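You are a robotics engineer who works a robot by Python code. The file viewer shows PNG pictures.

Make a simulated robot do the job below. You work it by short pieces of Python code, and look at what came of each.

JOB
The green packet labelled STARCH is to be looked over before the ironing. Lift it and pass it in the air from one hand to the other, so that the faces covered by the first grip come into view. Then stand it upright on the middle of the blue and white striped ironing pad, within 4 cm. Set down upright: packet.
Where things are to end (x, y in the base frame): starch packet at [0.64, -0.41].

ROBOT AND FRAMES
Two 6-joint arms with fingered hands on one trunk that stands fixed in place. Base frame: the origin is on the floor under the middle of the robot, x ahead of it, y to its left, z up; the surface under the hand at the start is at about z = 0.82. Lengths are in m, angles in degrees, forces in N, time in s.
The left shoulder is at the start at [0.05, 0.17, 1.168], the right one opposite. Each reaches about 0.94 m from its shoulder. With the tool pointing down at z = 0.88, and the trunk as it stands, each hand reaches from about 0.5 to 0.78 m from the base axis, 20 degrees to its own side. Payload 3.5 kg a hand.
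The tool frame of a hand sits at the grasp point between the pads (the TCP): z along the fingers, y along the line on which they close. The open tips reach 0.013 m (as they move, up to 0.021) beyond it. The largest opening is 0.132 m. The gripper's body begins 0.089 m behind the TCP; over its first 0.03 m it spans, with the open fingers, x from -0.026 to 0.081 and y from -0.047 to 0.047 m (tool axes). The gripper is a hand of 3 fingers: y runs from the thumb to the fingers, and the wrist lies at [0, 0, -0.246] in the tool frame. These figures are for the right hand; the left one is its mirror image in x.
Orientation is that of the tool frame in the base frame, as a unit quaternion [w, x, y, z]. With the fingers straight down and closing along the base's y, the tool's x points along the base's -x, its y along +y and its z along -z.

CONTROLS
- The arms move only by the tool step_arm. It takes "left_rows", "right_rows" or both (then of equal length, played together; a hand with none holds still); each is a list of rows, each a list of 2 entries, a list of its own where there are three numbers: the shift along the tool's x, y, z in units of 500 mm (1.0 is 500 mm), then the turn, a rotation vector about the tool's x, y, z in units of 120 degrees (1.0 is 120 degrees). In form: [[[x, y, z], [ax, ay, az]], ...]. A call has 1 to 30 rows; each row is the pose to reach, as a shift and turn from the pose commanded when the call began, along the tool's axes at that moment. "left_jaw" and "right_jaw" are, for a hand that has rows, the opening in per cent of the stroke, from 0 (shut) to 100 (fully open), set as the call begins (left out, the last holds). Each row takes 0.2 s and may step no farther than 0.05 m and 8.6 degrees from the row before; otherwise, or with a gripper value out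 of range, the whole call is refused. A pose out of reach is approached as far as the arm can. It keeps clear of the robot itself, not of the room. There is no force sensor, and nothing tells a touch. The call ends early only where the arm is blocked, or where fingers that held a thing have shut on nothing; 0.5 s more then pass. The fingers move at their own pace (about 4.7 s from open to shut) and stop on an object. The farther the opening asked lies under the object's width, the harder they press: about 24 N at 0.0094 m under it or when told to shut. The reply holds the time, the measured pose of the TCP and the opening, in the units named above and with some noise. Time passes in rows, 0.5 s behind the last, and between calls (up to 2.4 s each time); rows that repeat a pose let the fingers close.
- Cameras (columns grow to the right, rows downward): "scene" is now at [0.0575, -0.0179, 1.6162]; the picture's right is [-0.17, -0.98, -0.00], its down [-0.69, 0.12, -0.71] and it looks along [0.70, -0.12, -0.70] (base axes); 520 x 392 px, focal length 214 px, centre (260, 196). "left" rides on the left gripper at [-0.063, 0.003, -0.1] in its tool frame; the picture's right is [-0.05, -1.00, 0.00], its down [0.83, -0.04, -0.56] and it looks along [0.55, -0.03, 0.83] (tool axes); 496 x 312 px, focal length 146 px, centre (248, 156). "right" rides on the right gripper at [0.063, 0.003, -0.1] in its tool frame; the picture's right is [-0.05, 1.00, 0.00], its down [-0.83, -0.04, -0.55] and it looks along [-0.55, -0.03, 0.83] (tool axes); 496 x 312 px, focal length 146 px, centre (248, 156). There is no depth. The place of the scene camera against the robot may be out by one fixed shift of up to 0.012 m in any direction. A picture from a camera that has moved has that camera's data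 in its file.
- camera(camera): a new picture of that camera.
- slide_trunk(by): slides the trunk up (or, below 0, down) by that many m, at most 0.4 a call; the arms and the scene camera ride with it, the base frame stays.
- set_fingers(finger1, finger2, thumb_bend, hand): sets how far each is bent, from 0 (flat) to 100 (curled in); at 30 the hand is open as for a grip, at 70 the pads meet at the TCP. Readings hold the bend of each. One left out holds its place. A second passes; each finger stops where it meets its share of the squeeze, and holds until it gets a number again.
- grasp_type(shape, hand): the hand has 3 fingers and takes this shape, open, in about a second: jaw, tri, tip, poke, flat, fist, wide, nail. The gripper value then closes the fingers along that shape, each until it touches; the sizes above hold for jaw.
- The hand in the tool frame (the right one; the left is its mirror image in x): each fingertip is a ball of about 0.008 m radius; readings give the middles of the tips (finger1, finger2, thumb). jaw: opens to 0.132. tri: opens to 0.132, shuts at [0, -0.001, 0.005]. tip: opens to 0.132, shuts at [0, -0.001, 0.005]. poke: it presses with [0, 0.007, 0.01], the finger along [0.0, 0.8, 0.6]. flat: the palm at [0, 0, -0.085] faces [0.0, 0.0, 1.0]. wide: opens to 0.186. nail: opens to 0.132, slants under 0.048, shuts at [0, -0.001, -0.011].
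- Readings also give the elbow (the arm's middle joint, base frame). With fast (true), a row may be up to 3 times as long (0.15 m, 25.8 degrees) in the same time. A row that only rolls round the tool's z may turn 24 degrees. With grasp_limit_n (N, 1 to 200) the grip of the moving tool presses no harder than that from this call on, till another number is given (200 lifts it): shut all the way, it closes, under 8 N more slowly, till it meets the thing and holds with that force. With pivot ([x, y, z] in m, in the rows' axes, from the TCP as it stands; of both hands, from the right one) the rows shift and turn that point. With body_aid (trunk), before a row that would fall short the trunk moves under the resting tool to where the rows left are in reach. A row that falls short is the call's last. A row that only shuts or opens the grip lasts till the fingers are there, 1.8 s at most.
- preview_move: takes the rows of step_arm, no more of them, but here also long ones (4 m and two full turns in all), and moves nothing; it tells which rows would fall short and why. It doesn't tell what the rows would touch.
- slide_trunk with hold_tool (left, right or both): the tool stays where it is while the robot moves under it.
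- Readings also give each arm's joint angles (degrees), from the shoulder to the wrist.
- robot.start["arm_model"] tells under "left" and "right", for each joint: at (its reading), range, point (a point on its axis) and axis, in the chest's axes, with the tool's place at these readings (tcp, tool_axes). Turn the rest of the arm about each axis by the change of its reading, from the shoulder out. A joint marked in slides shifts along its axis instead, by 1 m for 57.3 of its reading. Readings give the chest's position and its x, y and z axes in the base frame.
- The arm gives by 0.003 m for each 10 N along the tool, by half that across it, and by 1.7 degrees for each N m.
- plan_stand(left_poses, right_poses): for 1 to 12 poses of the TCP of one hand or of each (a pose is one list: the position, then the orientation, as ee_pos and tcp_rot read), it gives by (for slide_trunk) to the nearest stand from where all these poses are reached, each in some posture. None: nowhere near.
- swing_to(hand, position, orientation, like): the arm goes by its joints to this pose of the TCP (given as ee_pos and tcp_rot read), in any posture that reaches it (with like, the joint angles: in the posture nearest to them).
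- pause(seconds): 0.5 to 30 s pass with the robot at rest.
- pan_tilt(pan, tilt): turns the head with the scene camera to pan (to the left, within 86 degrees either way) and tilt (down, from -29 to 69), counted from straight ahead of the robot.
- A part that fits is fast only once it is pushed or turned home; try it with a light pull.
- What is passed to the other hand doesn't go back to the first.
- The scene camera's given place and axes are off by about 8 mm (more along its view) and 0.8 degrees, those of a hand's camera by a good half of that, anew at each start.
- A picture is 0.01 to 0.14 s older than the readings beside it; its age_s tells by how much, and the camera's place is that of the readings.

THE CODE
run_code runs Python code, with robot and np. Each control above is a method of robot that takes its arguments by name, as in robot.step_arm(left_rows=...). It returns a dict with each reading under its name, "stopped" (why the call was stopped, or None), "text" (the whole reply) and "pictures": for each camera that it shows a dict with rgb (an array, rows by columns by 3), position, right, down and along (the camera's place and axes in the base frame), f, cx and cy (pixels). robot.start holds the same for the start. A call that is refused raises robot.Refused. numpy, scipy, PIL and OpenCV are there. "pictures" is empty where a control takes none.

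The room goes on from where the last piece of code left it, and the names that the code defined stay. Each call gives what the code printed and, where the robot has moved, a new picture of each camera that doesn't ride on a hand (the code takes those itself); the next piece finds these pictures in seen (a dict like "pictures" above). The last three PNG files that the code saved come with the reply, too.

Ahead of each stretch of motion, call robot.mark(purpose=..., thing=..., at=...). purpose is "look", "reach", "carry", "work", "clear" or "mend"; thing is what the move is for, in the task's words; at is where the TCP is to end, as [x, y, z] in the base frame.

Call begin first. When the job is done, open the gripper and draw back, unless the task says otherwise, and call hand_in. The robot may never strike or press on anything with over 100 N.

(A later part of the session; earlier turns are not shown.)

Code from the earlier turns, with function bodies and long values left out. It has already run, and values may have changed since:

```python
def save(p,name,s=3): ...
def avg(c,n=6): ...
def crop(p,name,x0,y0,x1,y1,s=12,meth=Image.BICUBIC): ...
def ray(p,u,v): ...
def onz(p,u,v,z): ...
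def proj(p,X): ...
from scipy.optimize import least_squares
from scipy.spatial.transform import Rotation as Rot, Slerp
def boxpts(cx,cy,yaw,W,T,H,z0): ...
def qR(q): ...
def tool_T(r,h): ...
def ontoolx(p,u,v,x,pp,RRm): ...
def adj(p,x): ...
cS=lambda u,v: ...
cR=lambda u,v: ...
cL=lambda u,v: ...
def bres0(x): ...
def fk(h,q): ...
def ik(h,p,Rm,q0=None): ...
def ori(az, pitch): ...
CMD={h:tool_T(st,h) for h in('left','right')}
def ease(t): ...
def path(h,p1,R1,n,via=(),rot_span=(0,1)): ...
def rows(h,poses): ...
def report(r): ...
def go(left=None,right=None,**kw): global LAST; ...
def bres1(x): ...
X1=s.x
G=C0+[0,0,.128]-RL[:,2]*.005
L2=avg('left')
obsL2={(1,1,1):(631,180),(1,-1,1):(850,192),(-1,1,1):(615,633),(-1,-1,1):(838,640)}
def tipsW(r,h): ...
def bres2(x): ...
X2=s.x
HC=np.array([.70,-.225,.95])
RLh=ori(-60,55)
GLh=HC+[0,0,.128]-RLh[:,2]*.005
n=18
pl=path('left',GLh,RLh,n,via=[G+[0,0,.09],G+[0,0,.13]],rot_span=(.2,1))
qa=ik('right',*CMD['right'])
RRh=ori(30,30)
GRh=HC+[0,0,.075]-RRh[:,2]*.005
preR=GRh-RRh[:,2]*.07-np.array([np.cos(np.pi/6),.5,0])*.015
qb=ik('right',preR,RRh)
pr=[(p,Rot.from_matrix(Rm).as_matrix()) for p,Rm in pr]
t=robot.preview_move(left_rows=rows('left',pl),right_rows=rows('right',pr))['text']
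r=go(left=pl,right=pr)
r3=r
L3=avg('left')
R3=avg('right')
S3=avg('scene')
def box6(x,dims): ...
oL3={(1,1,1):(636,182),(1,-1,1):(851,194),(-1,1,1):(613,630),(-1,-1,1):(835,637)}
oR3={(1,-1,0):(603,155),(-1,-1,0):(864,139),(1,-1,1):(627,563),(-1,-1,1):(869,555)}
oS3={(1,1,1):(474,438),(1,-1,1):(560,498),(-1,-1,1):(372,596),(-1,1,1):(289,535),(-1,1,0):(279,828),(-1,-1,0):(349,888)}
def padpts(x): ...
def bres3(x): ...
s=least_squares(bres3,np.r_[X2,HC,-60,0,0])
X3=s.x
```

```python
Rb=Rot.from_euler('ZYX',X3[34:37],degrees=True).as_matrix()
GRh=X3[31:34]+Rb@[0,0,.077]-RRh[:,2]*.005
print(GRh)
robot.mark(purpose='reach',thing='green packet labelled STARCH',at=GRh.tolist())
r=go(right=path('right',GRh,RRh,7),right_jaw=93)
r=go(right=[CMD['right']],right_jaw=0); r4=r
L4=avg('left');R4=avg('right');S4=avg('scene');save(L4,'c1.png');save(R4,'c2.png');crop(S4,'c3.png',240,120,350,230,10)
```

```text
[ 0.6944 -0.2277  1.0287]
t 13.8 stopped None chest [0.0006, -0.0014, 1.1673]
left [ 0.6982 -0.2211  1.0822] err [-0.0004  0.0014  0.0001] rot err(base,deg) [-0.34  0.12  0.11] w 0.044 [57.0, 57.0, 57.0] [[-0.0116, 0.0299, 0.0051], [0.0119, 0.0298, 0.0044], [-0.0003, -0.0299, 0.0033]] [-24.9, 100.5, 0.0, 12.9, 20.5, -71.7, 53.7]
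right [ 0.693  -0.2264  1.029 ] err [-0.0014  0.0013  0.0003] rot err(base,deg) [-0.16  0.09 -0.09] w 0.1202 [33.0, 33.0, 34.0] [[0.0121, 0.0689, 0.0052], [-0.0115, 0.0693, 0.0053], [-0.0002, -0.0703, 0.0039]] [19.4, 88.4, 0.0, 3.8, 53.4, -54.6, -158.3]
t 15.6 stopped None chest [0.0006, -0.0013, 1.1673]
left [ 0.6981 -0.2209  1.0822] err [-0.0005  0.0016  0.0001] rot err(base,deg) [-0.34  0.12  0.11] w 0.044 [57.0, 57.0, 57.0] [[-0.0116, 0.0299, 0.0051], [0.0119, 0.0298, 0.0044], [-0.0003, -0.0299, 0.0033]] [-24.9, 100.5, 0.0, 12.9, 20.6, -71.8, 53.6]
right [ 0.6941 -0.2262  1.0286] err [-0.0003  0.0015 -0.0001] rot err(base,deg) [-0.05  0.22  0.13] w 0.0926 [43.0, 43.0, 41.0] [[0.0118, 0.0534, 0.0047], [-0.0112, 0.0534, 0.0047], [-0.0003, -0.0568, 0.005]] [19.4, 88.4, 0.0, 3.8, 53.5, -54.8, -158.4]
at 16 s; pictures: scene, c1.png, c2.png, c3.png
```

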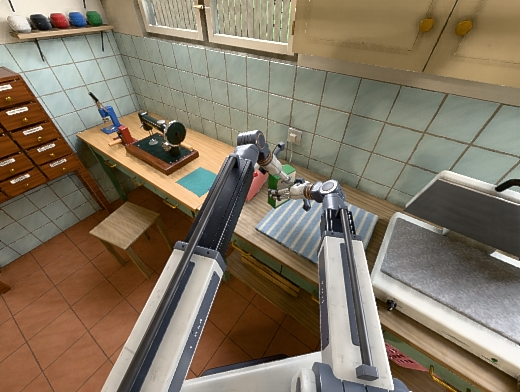

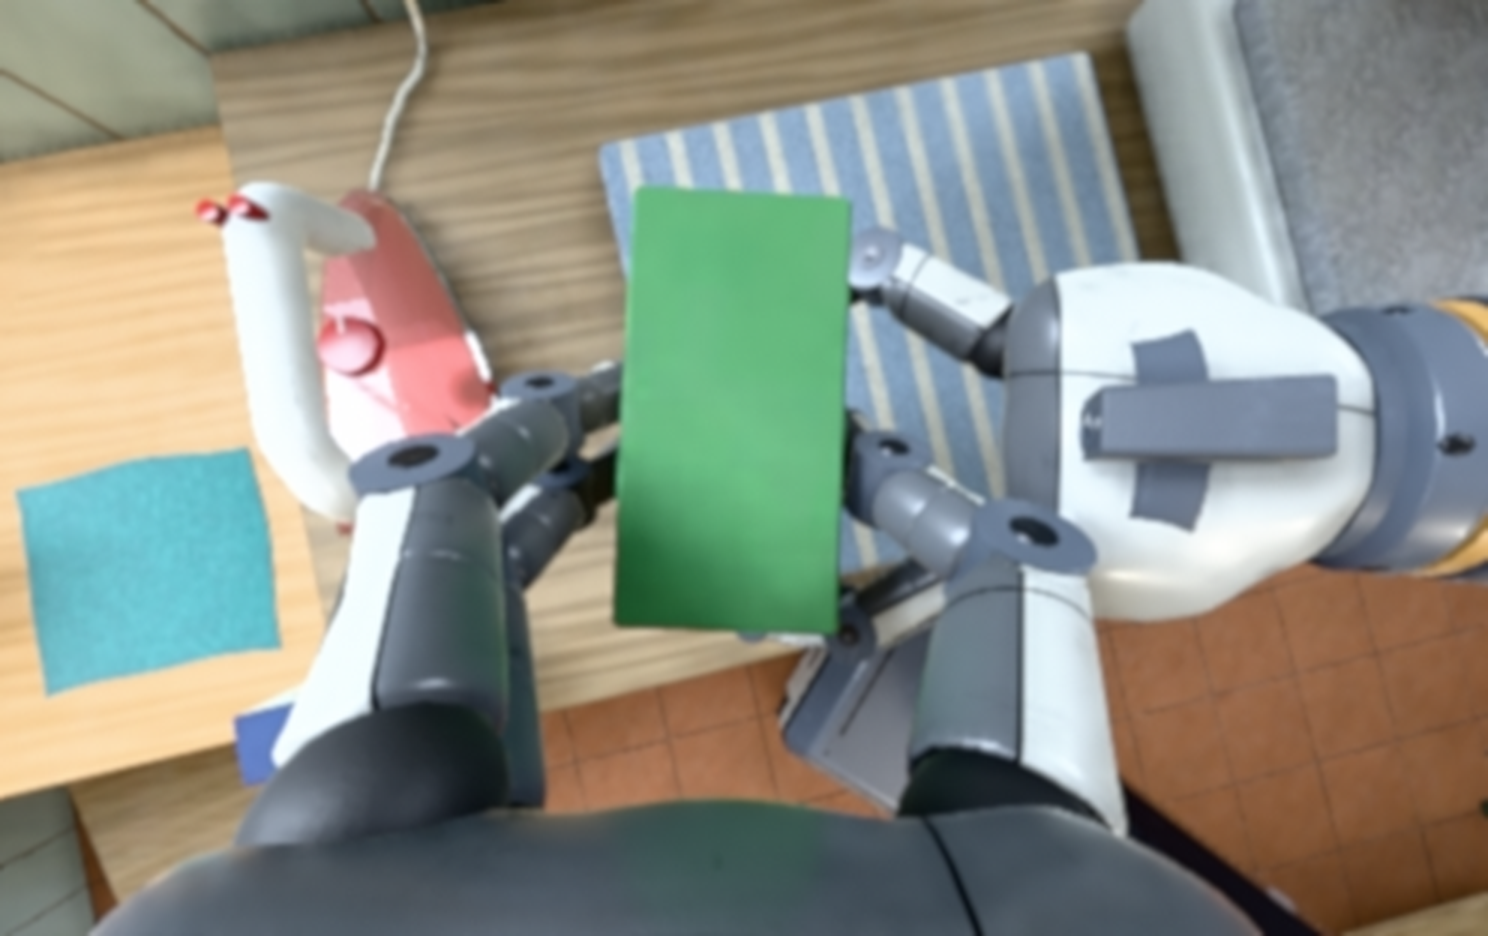

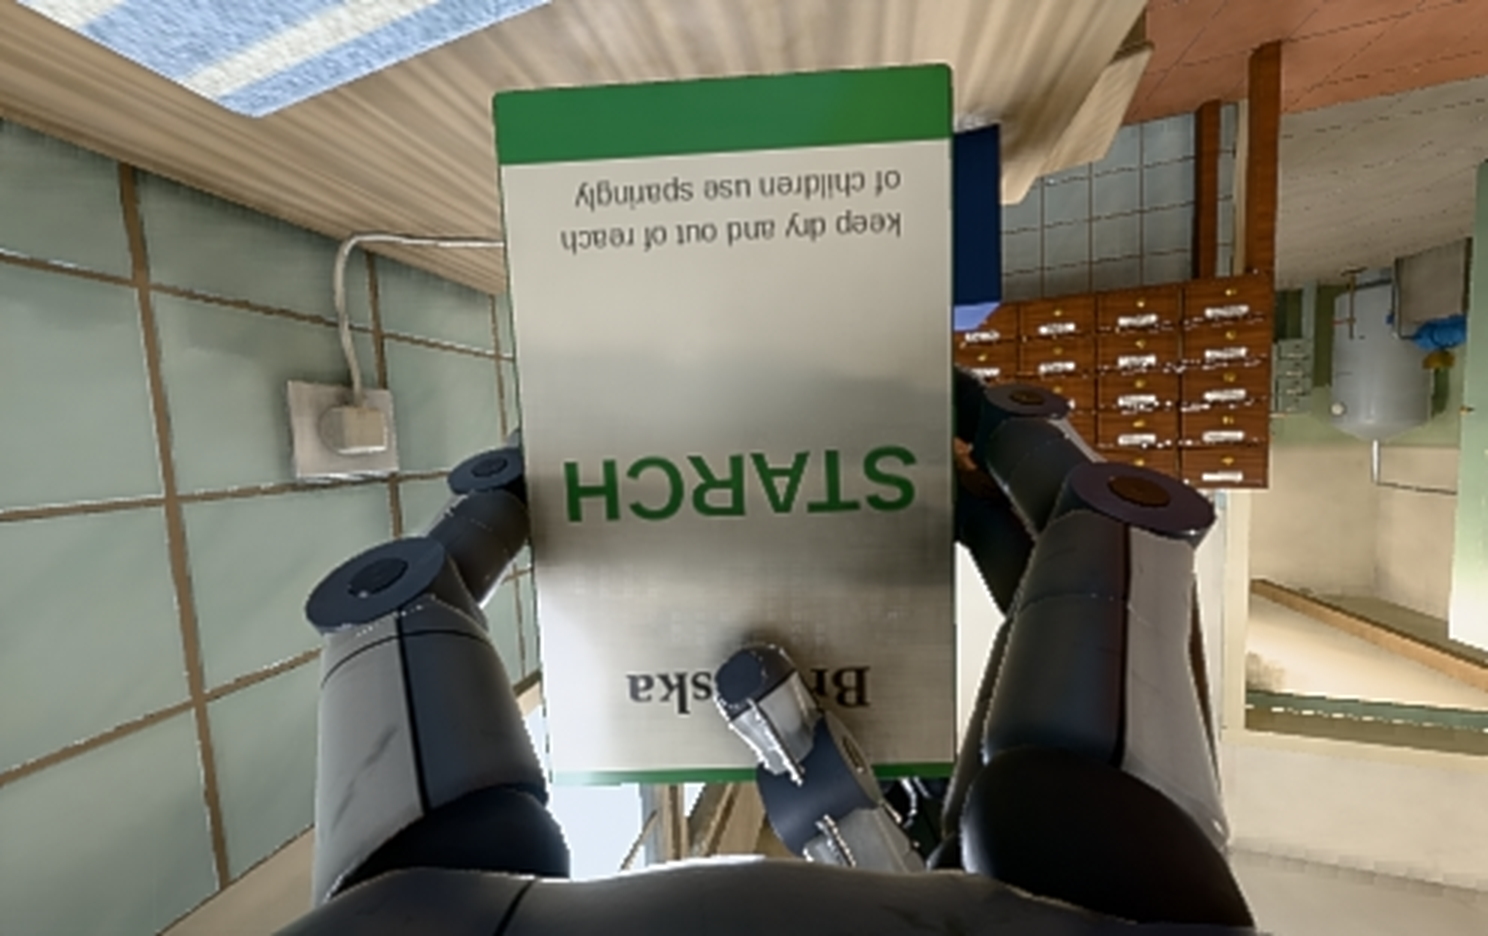

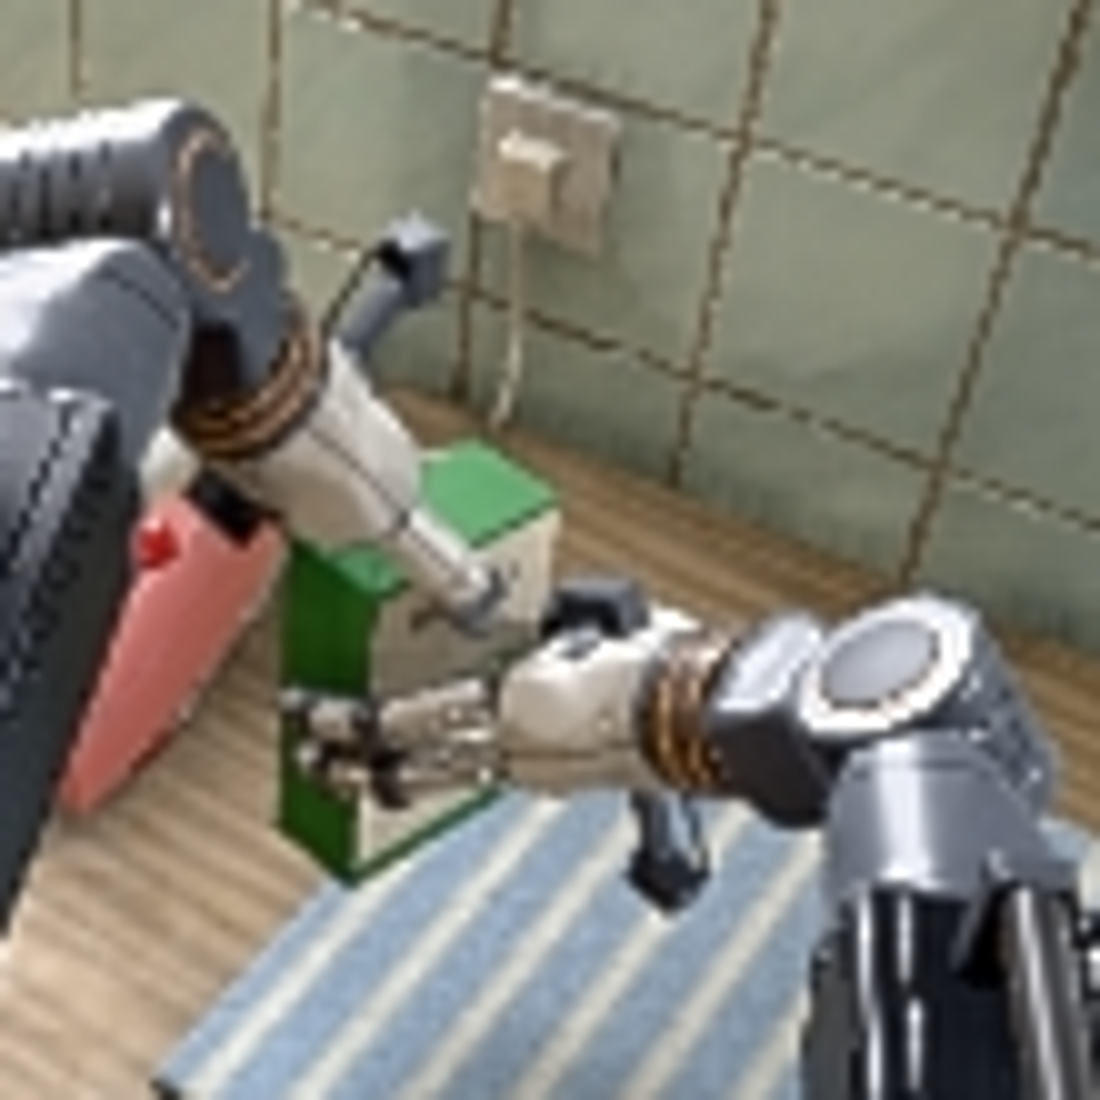

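```python
back=GLh-RLh[:,2]*.10+np.array([-.02,.04,0])
robot.mark(purpose='clear',thing='green packet labelled STARCH',at=back.tolist())
r=go(left=[CMD['left']],left_jaw=56)
r=go(left=path('left',back,RLh,7,via=[GLh-RLh[:,2]*.08]),left_jaw=76); r5=r
L5=avg('left');R5=avg('right');S5=avg('scene');save(L5,'c1.png');save(R5,'c2.png');crop(S5,'c3.png',240,120,350,230,10)
```

```text
t 16.9 stopped None chest [0.0006, -0.0013, 1.1673]
left [ 0.6986 -0.2214  1.0825] err [0.     0.0011 0.0004] rot err(base,deg) [-0.31  0.11  0.02] w 0.073 [48.0, 48.0, 48.0] [[-0.012, 0.0443, 0.0053], [0.0122, 0.0449, 0.0054], [0.0007, -0.046, 0.004]] [-24.9, 100.5, 0.0, 12.9, 20.5, -71.7, 53.7]
right [ 0.6954 -0.2263  1.0281] err [ 0.001   0.0014 -0.0006] rot err(base,deg) [-0.25  0.22 -0.  ] w 0.0919 [43.0, 43.0, 42.0] [[0.0118, 0.0534, 0.0047], [-0.0112, 0.0534, 0.0047], [-0.0003, -0.0564, 0.005]] [19.4, 88.3, 0.0, 3.8, 53.4, -54.6, -158.4]
t 18.7 stopped None chest [0.0006, -0.0012, 1.1673]
left [ 0.6483 -0.1328  1.1663] err [-0.0016  0.      0.0023] rot err(base,deg) [-0.31  0.11  0.02] w 0.0995 [40.0, 40.0, 41.0] [[-0.0123, 0.0586, 0.0066], [0.0124, 0.0573, 0.0052], [0.0001, -0.059, 0.0041]] [-18.7, 109.8, 0.0, 9.7, 22.7, -82.5, 51.5]
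right [ 0.6954 -0.2262  1.0282] err [ 0.001   0.0015 -0.0005] rot err(base,deg) [-0.2   0.24 -0.1 ] w 0.0919 [43.0, 43.0, 42.0] [[0.0118, 0.0534, 0.0047], [-0.0112, 0.0534, 0.0047], [-0.0003, -0.0564, 0.005]] [19.4, 88.3, 0.0, 3.8, 53.4, -54.6, -158.4]
at 19 s; pictures: scene, c1.png, c2.png, c3.png
```

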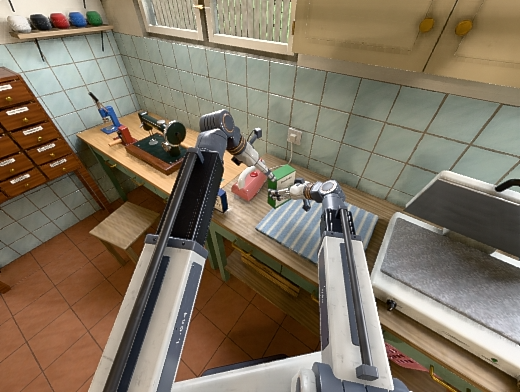

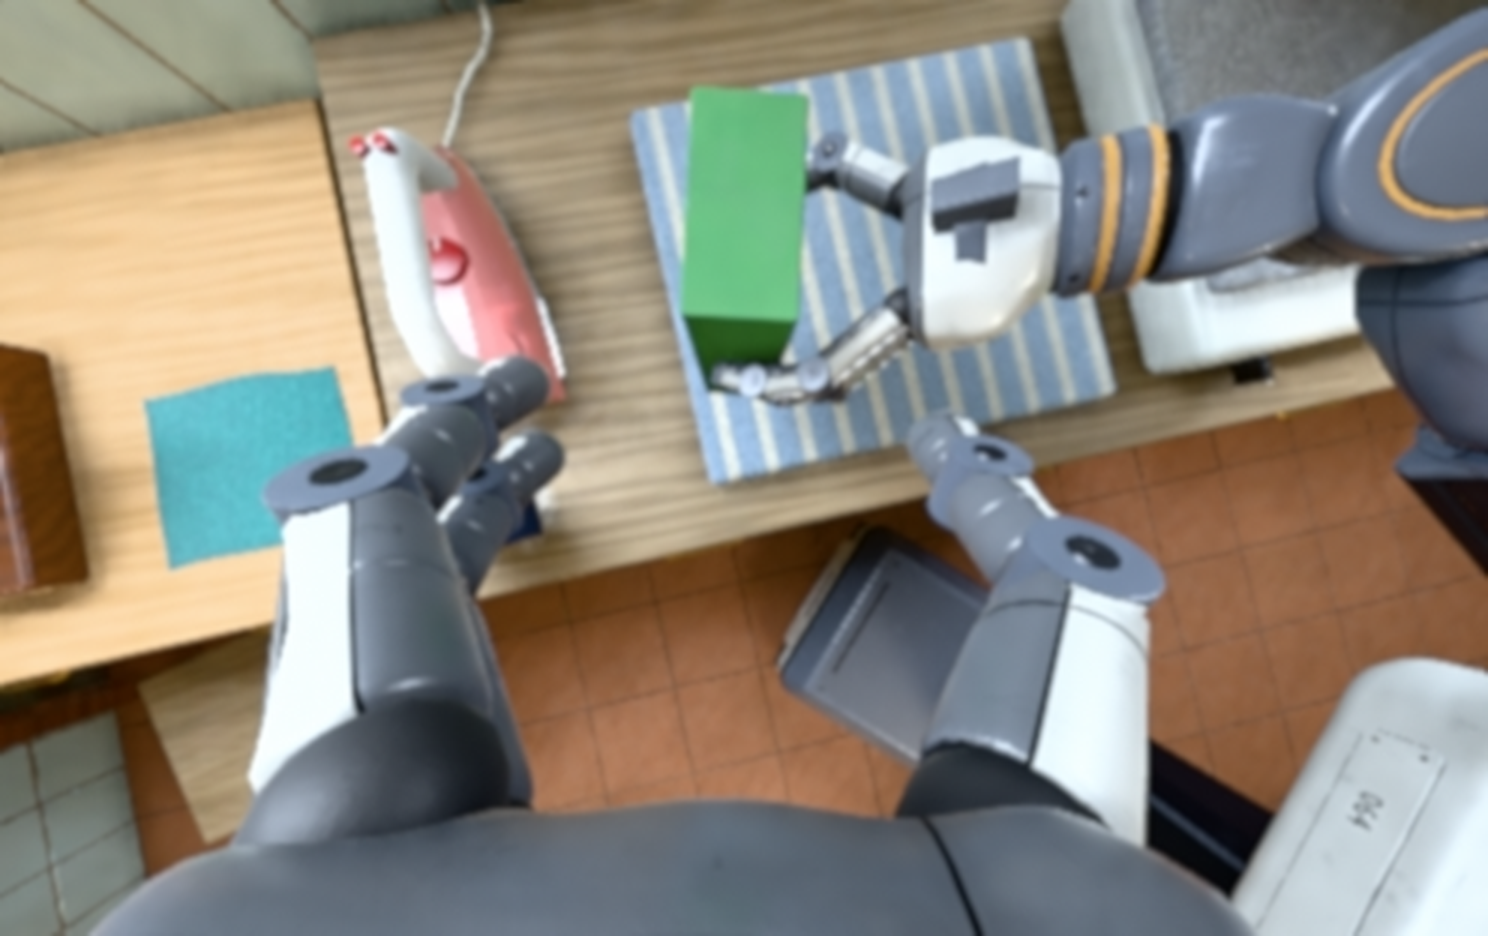

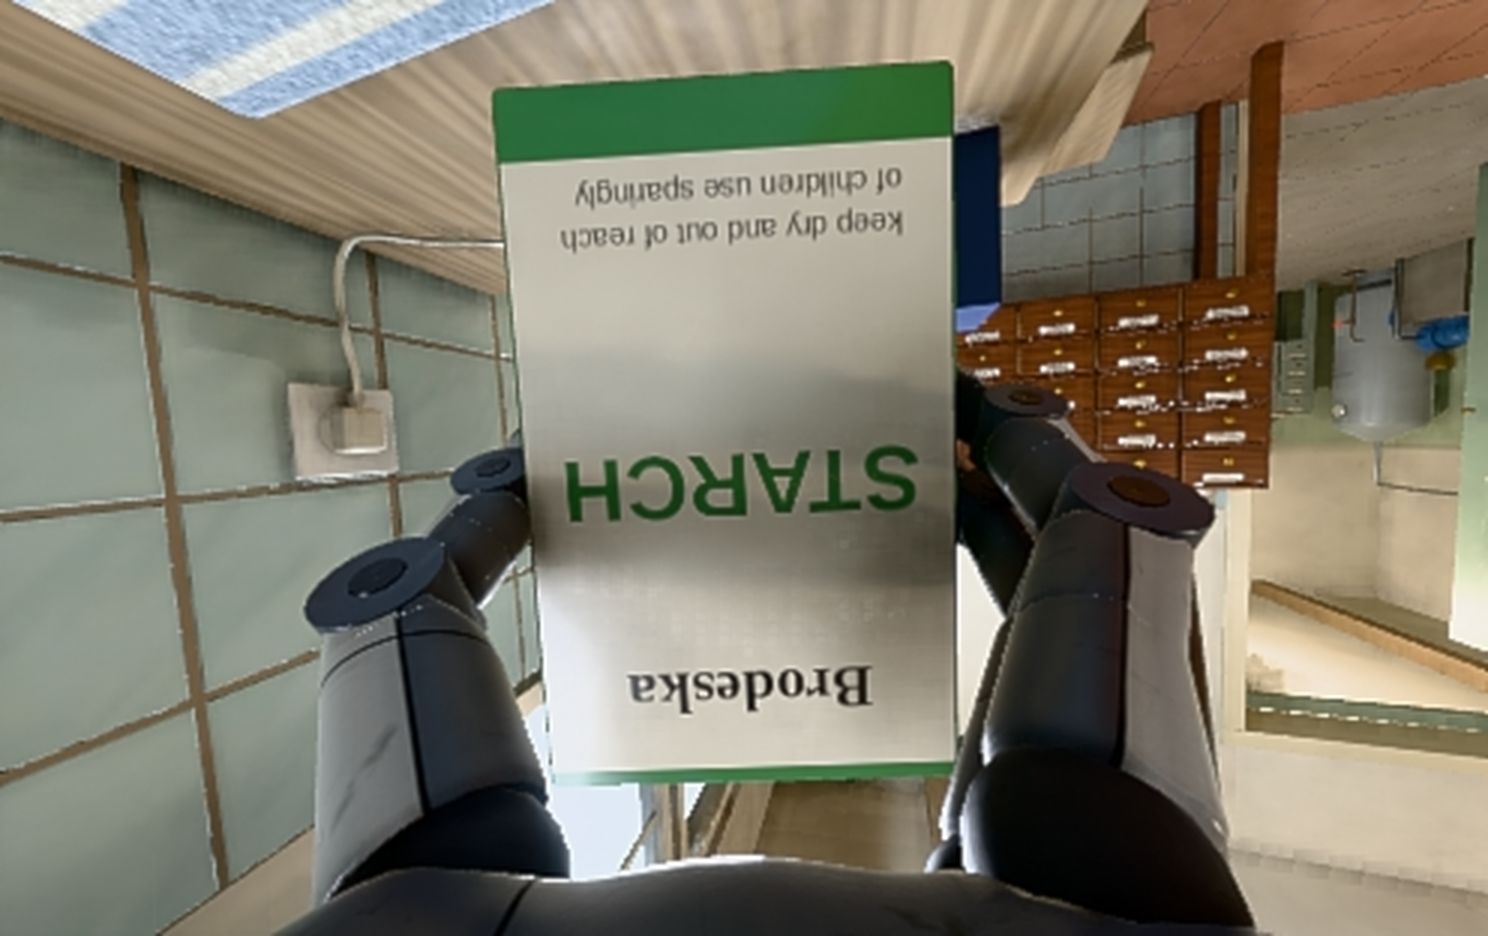

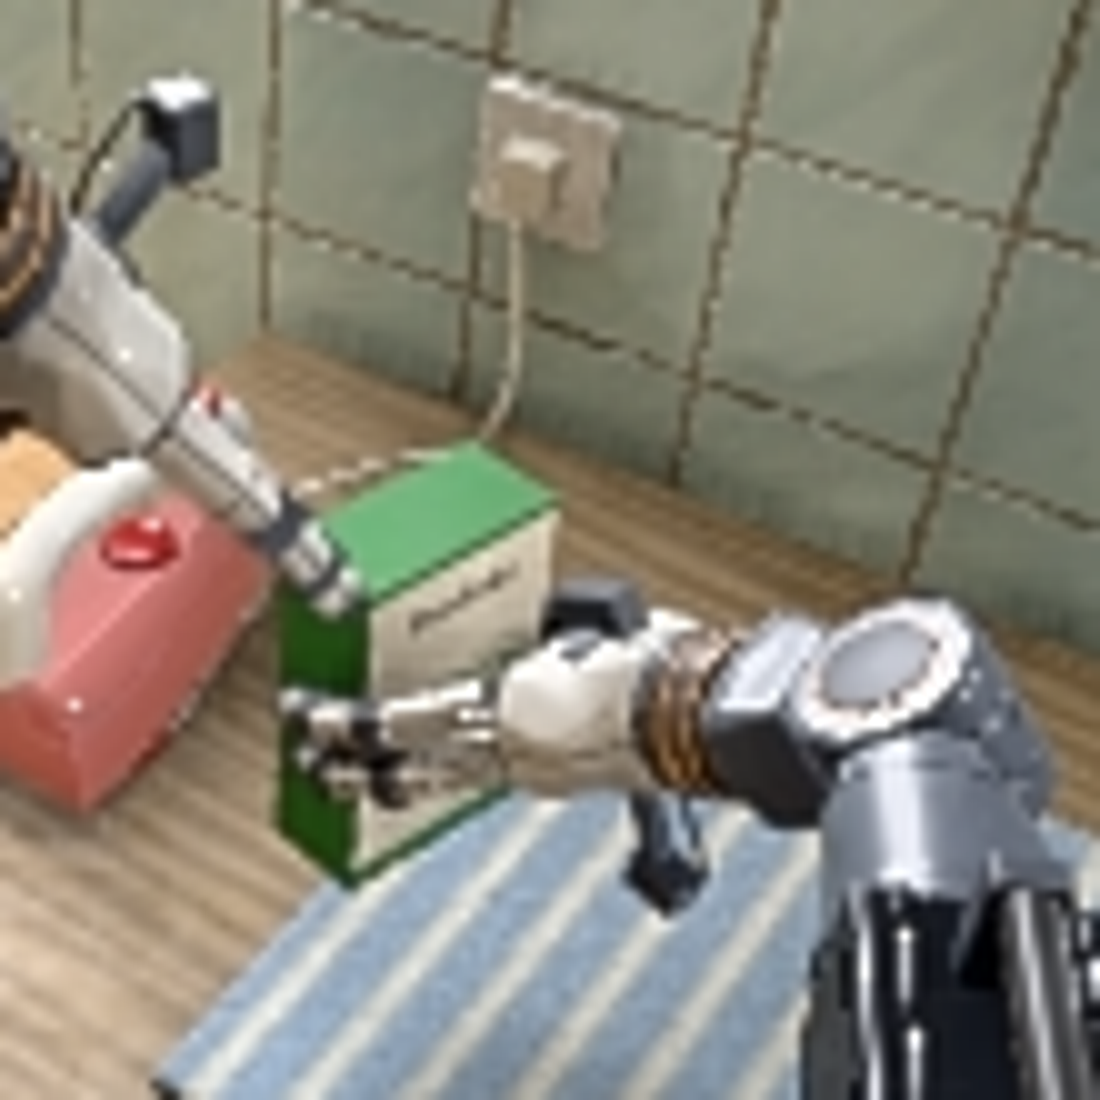

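```python
dims=X3[27:30]
oL5={(1,1,1):(691,87),(1,-1,1):(809,94),(-1,1,1):(682,314),(-1,-1,1):(800,321)}
oR5={(1,-1,0):(492,89),(-1,-1,0):(953,59),(1,-1,1):(551,786),(-1,-1,1):(958,776)}
oS5={(1,1,1):(474,440),(1,-1,1):(560,499),(-1,-1,1):(373,597),(-1,1,0):(279,830),(-1,-1,0):(350,890)}
def f5(x):
    s_,l_,r_=adj(S5,X3[:6]),adj(L5,X3[6:12]),adj(R5,X3[12:18]); B=box6(x,dims)
    return np.concatenate([(proj(l_,B[k])-np.array(v)/3)/.7 for k,v in oL5.items()]+[(proj(r_,B[k])-np.array(v)/3)/.7 for k,v in oR5.items()]+[(proj(s_,B[k])-(np.array(v)/10+[240,120]))/.5 for k,v in oS5.items()])
s=least_squares(f5,X3[31:37]); B5=s.x; print(B5,s.fun.round(1))
pT,RT=tool_T(r5,'right')
Rb=Rot.from_euler('ZYX',B5[3:],degrees=True).as_matrix()
b_in=RT.T@(B5[:3]-pT); Rb_in=RT.T@Rb
RP=Rot.from_euler('Z',-90,degrees=True).as_matrix()@Rb_in.T
TGT=np.array([.638,-.409,.841])
GP=TGT-RP@b_in
print(GP,np.degrees(Rot.from_matrix(RP@ori(0,30).T).as_rotvec()),ik('right',GP,RP,qb))
hov=GP+[0,0,.02]
pr=path('right',hov,RP,15,via=[[.66,-.37,1.03],hov+[0,0,.05]],rot_span=(0,.85))
t=robot.preview_move(right_rows=rows('right',pr+[(GP-[0,0,.01],RP)]))['text']; print(t)
assert t.startswith('every row') and abs(B5[4])<3 and abs(B5[5])<3
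robot.mark(purpose='carry',thing='green packet labelled STARCH',at=GP.tolist())
r=go(right=pr); r6=r
L6=avg('left');R6=avg('right');S6=avg('scene');save(L6,'c1.png');save(R6,'c2.png');crop(S6,'c3.png',280,160,390,270,10)
```

```text
[  0.697   -0.2257   0.9468 -60.2315  -0.0249  -0.3847] [ 1.  -0.2 -1.6  0.1 -0.1  0.4 -1.8  0.  -0.8  0.8  0.6  0.4 -1.5 -0.1
  0.6  0.3 -0.5  1.3 -0.3  0.8 -0.   1.8 -0.6  0.4  0.2  1.1]
[ 0.6358 -0.4086  0.9223] [-0.0308 -0.0805  0.1306] [  32.6929   74.4949    0.        2.2368   58.6045  -33.3822 -161.6908]
every row is in reach
right fingertips at the last pose, as now bent (base frame): [[0.634, -0.355, 0.9], [0.646, -0.355, 0.92], [0.64, -0.464, 0.91]]
t 22.7 stopped None chest [0.0004, -0.0014, 1.1673]
left [ 0.6482 -0.133   1.1663] err [-0.0017 -0.0002  0.0023] rot err(base,deg) [-0.31  0.11  0.02] w 0.0995 [40.0, 40.0, 41.0] [[-0.0123, 0.0586, 0.0066], [0.0124, 0.0573, 0.0052], [0.0001, -0.059, 0.0041]] [-18.7, 109.8, 0.0, 9.7, 22.7, -82.5, 51.5]
right [ 0.6365 -0.4091  0.9426] err [ 0.0007 -0.0005  0.0003] rot err(base,deg) [ 0.23 -0.02 -0.02] w 0.0919 [43.0, 43.0, 42.0] [[0.0118, 0.0534, 0.0047], [-0.0112, 0.0534, 0.0047], [-0.0003, -0.0564, 0.005]] [32.8, 77.1, 0.0, 1.9, 55.7, -35.0, -158.1]
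at 23 s; pictures: scene, c1.png, c2.png, c3.png
```

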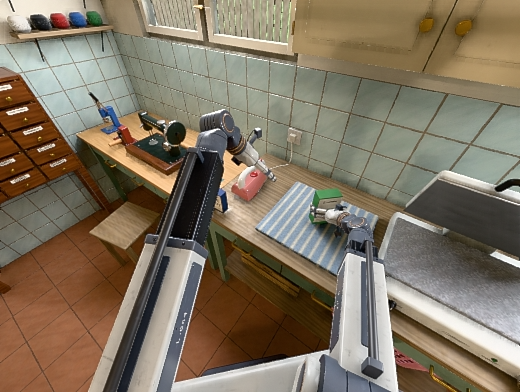

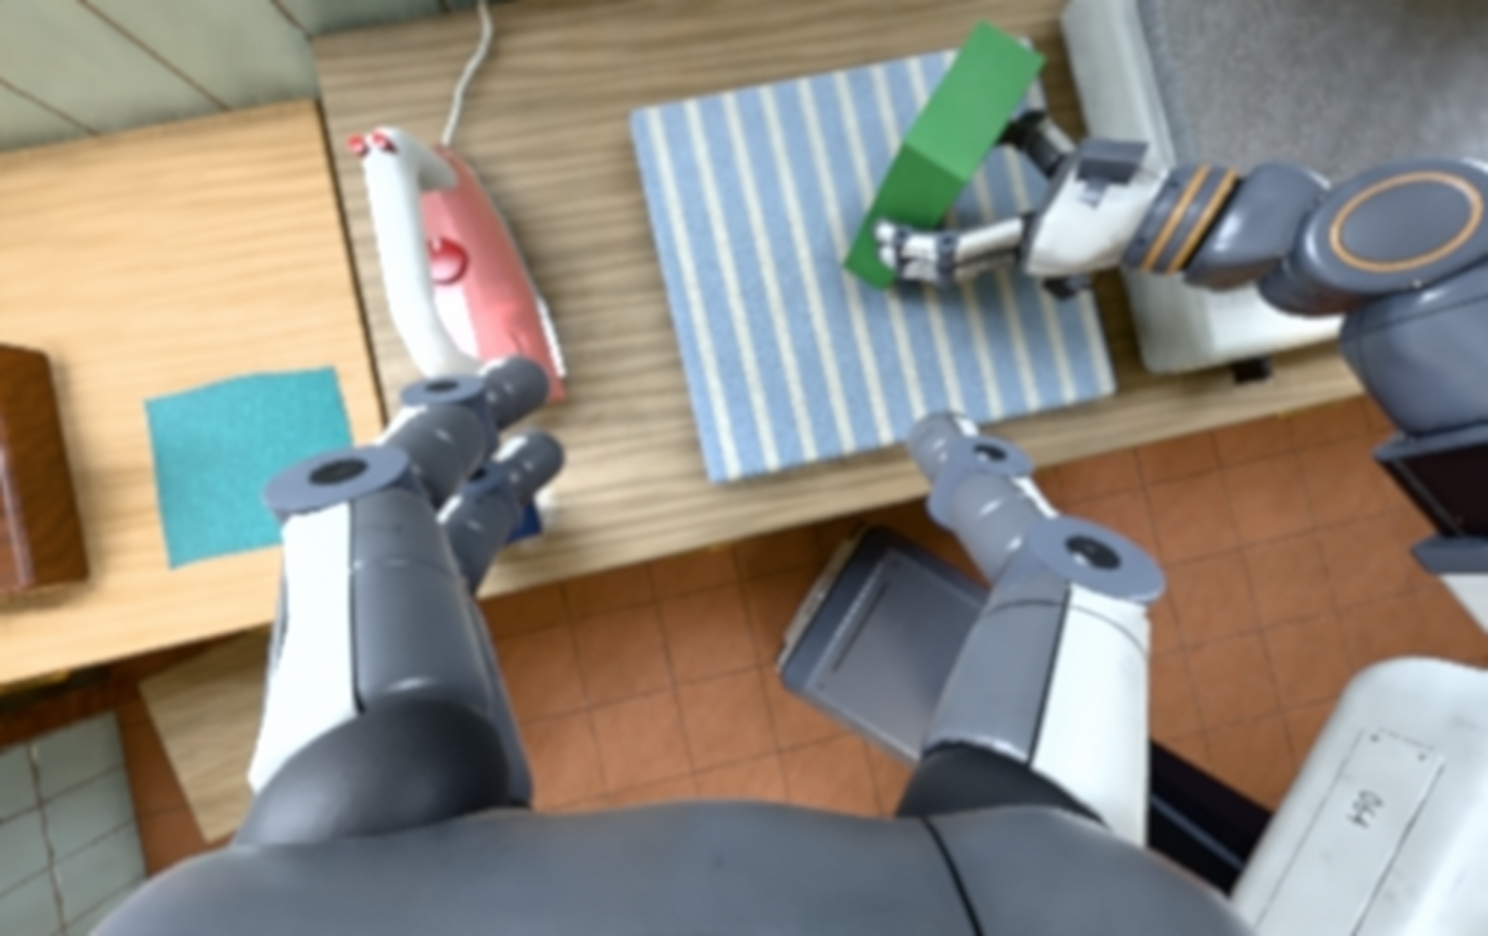

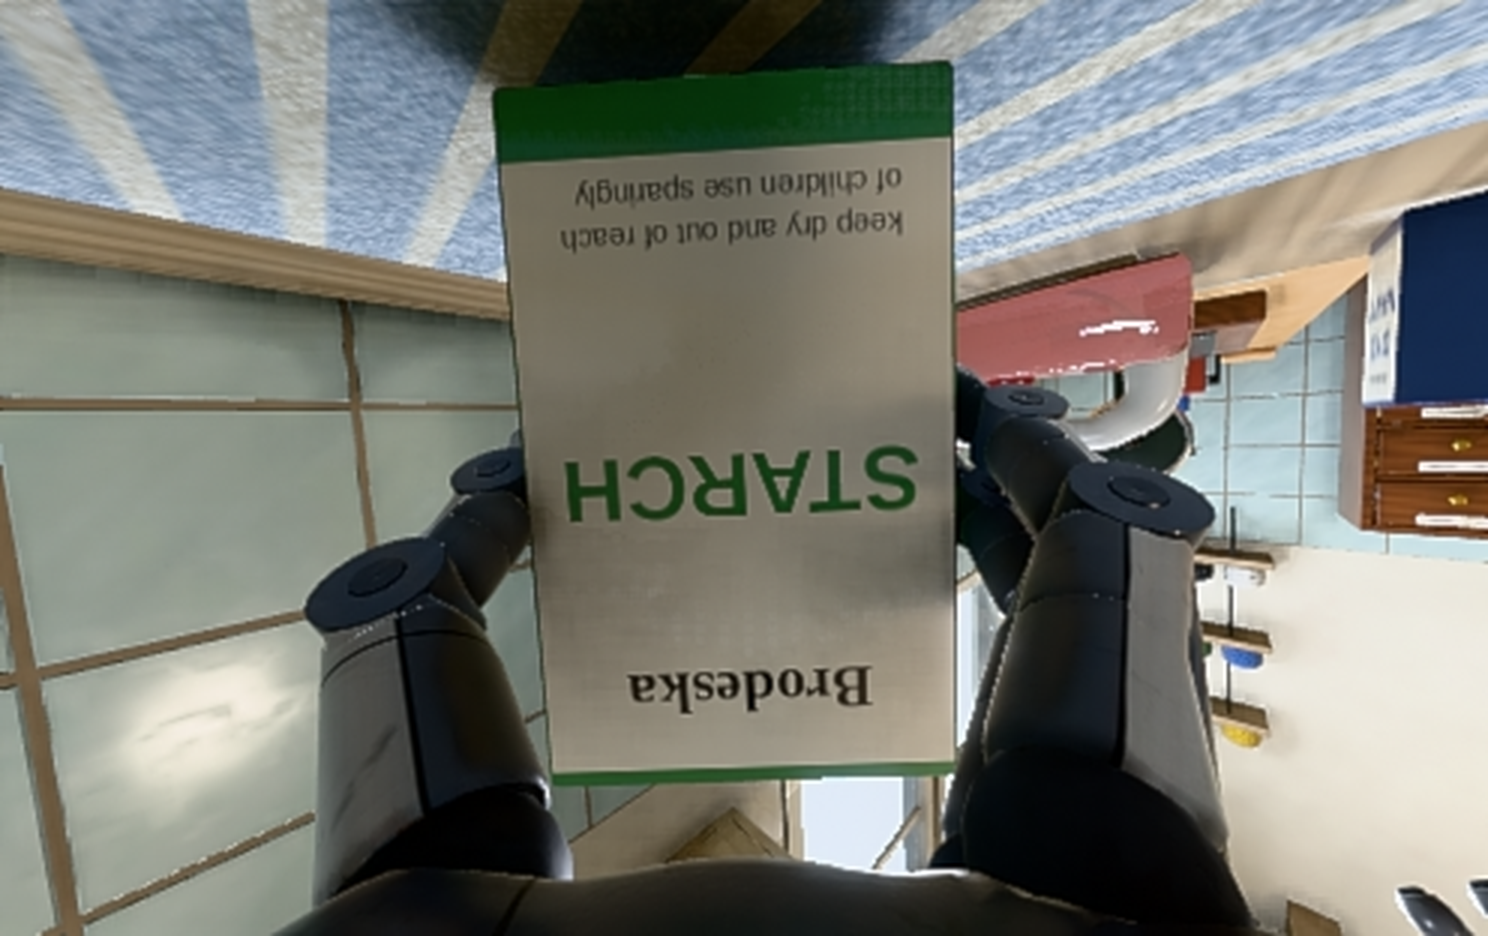

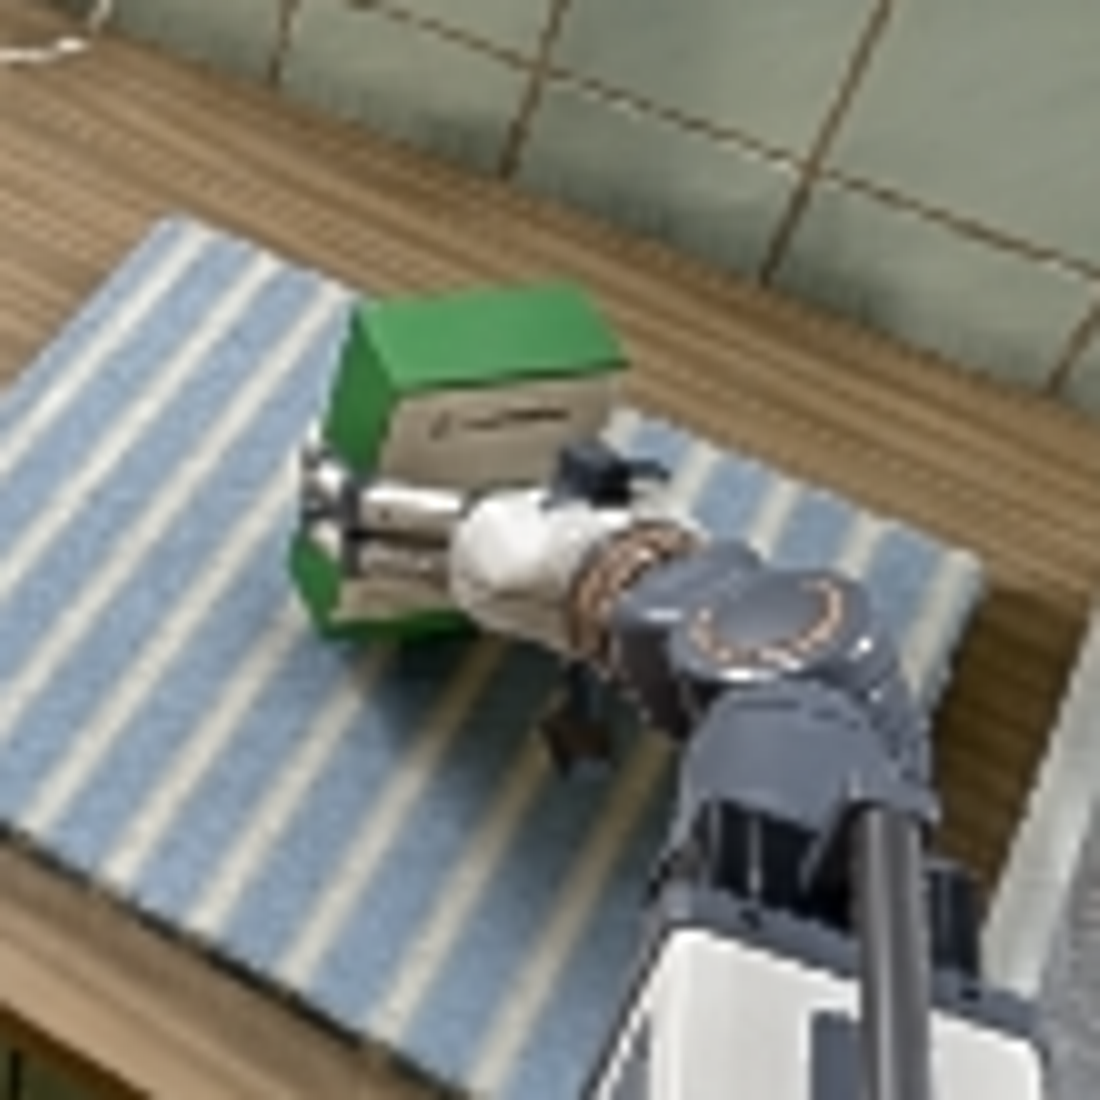

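```python
stripes=[[(165,212),(35,15)],[(305,240),(288,10)],[(425,258),(465,180),(540,10)],[(775,10),(712,65)],[(1010,10),(935,52)],[(1222,8),(960,128)],[(1405,10),(960,188)],[(1480,52),(960,228)],[(1480,105),(960,255)]]
r_=adj(R6,X3[12:18]); pyaw=X3[21]; bb=np.array([-np.sin(pyaw),np.cos(pyaw),0])
for z in(.833,.837,.841):
    vals=[[ (onz(r_,u/3,v/3,z)-[X3[18],X3[19],0])@bb for u,v in s_] for s_ in stripes]
    I=np.concatenate([[i]*len(v) for i,v in enumerate(vals)]);V=np.concatenate(vals)
    print(z,np.polyfit(I,V,1),V.round(3))
pT,RT=tool_T(r6,'right'); print('bottom',pT+RT@b_in, r_['position'])
# withdrawal check
sv=CMD['right']; CMD['right']=(GP,RP)
RW=ori(8,58); pW=np.array([.535,-.43,1.0])
pw=path('right',pW,RW,11,via=[GP+[-.06,-.003,.02]])
handpts=[(x,y,z) for x in(-.024,.024) for y,z in[(.066,.013),(.058,-.018),(.044,-.049),(0,-.085),(-.066,.013),(-.058,-.018),(-.044,-.049)]]+[(.081,0,-.089),(.081,0,-.12),(-.045,0,-.1)]
for p_,R_ in pw:
    W_=np.array([p_+R_@h for h in handpts]); d=np.maximum(np.abs(W_-(TGT+[0,0,.079]))-[.024,.049,.079],0)
    print(p_,ik('right',p_,R_,qb).round(1),np.linalg.norm(d,axis=1).min().round(4),W_[:,2].min().round(3))
CMD['right']=sv
```

```text
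0.833 [ 0.0426 -0.1228] [-0.124 -0.124 -0.083 -0.081 -0.037 -0.036 -0.037  0.006  0.004  0.052
  0.049  0.095  0.088  0.135  0.129  0.179  0.17   0.224  0.209]
0.837 [ 0.0409 -0.1213] [-0.123 -0.122 -0.083 -0.081 -0.039 -0.038 -0.039  0.003  0.001  0.047
  0.044  0.088  0.081  0.126  0.121  0.169  0.16   0.213  0.198]
0.841 [ 0.0393 -0.1198] [-0.121 -0.121 -0.083 -0.081 -0.04  -0.04  -0.041 -0.001 -0.002  0.041
  0.039  0.081  0.075  0.118  0.113  0.159  0.151  0.201  0.186]
bottom [ 0.6387 -0.4091  0.8612] [ 0.5142 -0.4056  0.9371]
[ 0.6334 -0.4088  0.9232] [  32.8   74.8    0.     2.2   57.4  -34.  -160.7] 0.0087 0.896
[ 0.6264 -0.4092  0.9258] [  33.3   75.8    0.     1.9   53.9  -35.8 -157.9] 0.0088 0.898
[ 0.6157 -0.4101  0.9304] [  33.9   77.5    0.     1.6   49.   -38.9 -154.1] 0.008 0.903
[ 0.6024 -0.4117  0.9373] [  34.7   79.8    0.     1.3   43.5  -43.2 -150. ] 0.0142 0.91
[ 0.5879 -0.414   0.9464] [  35.6   82.6    0.     1.1   38.3  -48.6 -146.3] 0.0142 0.919
[ 0.5735 -0.4171  0.9575] [  36.3   85.6    0.     1.1   33.7  -54.4 -143.4] 0.0224 0.931
[ 0.5605 -0.4206  0.9695] [  37.    88.7    0.     1.2   29.9  -60.3 -141.2] 0.0326 0.944
[ 0.5497 -0.4241  0.9812] [  37.4   91.3    0.     1.4   27.1  -65.6 -139.8] 0.0413 0.956
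[ 0.5416 -0.4272  0.9911] [  37.8   93.4    0.     1.7   25.1  -69.7 -139. ] 0.0483 0.967
[ 0.5367 -0.4293  0.9977] [  37.9   94.7    0.     1.8   23.9  -72.3 -138.6] 0.0529 0.974
[ 0.535 -0.43   1.   ] [  38.    95.2    0.     1.9   23.5  -73.2 -138.5] 0.0545 0.976
at 23 s; pictures: none, as the robot has not moved
```

```python
GP2=hov-[0,0,.024]
robot.mark(purpose='carry',thing='green packet labelled STARCH',at=GP2.tolist())
r=go(right=path('right',GP2,RP,5)); r7=r
L7=avg('left');R7=avg('right');save(R7,'c2.png');crop(L7,'c1.png',250,0,400,130,8)
```

```text
t 24.0 stopped None chest [0.0009, 0.0004, 1.1663]
left [ 0.6476 -0.131   1.1663] err [-0.0023  0.0018  0.0023] rot err(base,deg) [-0.31  0.11  0.02] w 0.0995 [40.0, 40.0, 41.0] [[-0.0123, 0.0586, 0.0066], [0.0124, 0.0573, 0.0052], [0.0001, -0.059, 0.0041]] [-18.7, 109.8, 0.0, 9.7, 22.7, -82.5, 51.5]
right [ 0.6355 -0.4062  0.9228] err [-0.0003  0.0024  0.0045] rot err(base,deg) [-0.04 -0.18  0.22] w 0.0917 [42.0, 43.0, 42.0] [[0.0118, 0.0534, 0.0047], [-0.0112, 0.0534, 0.0047], [0.0005, -0.0562, 0.0043]] [32.7, 74.5, 0.0, 2.1, 59.2, -33.4, -162.3]
at 24 s; pictures: scene, c2.png, c1.png
```

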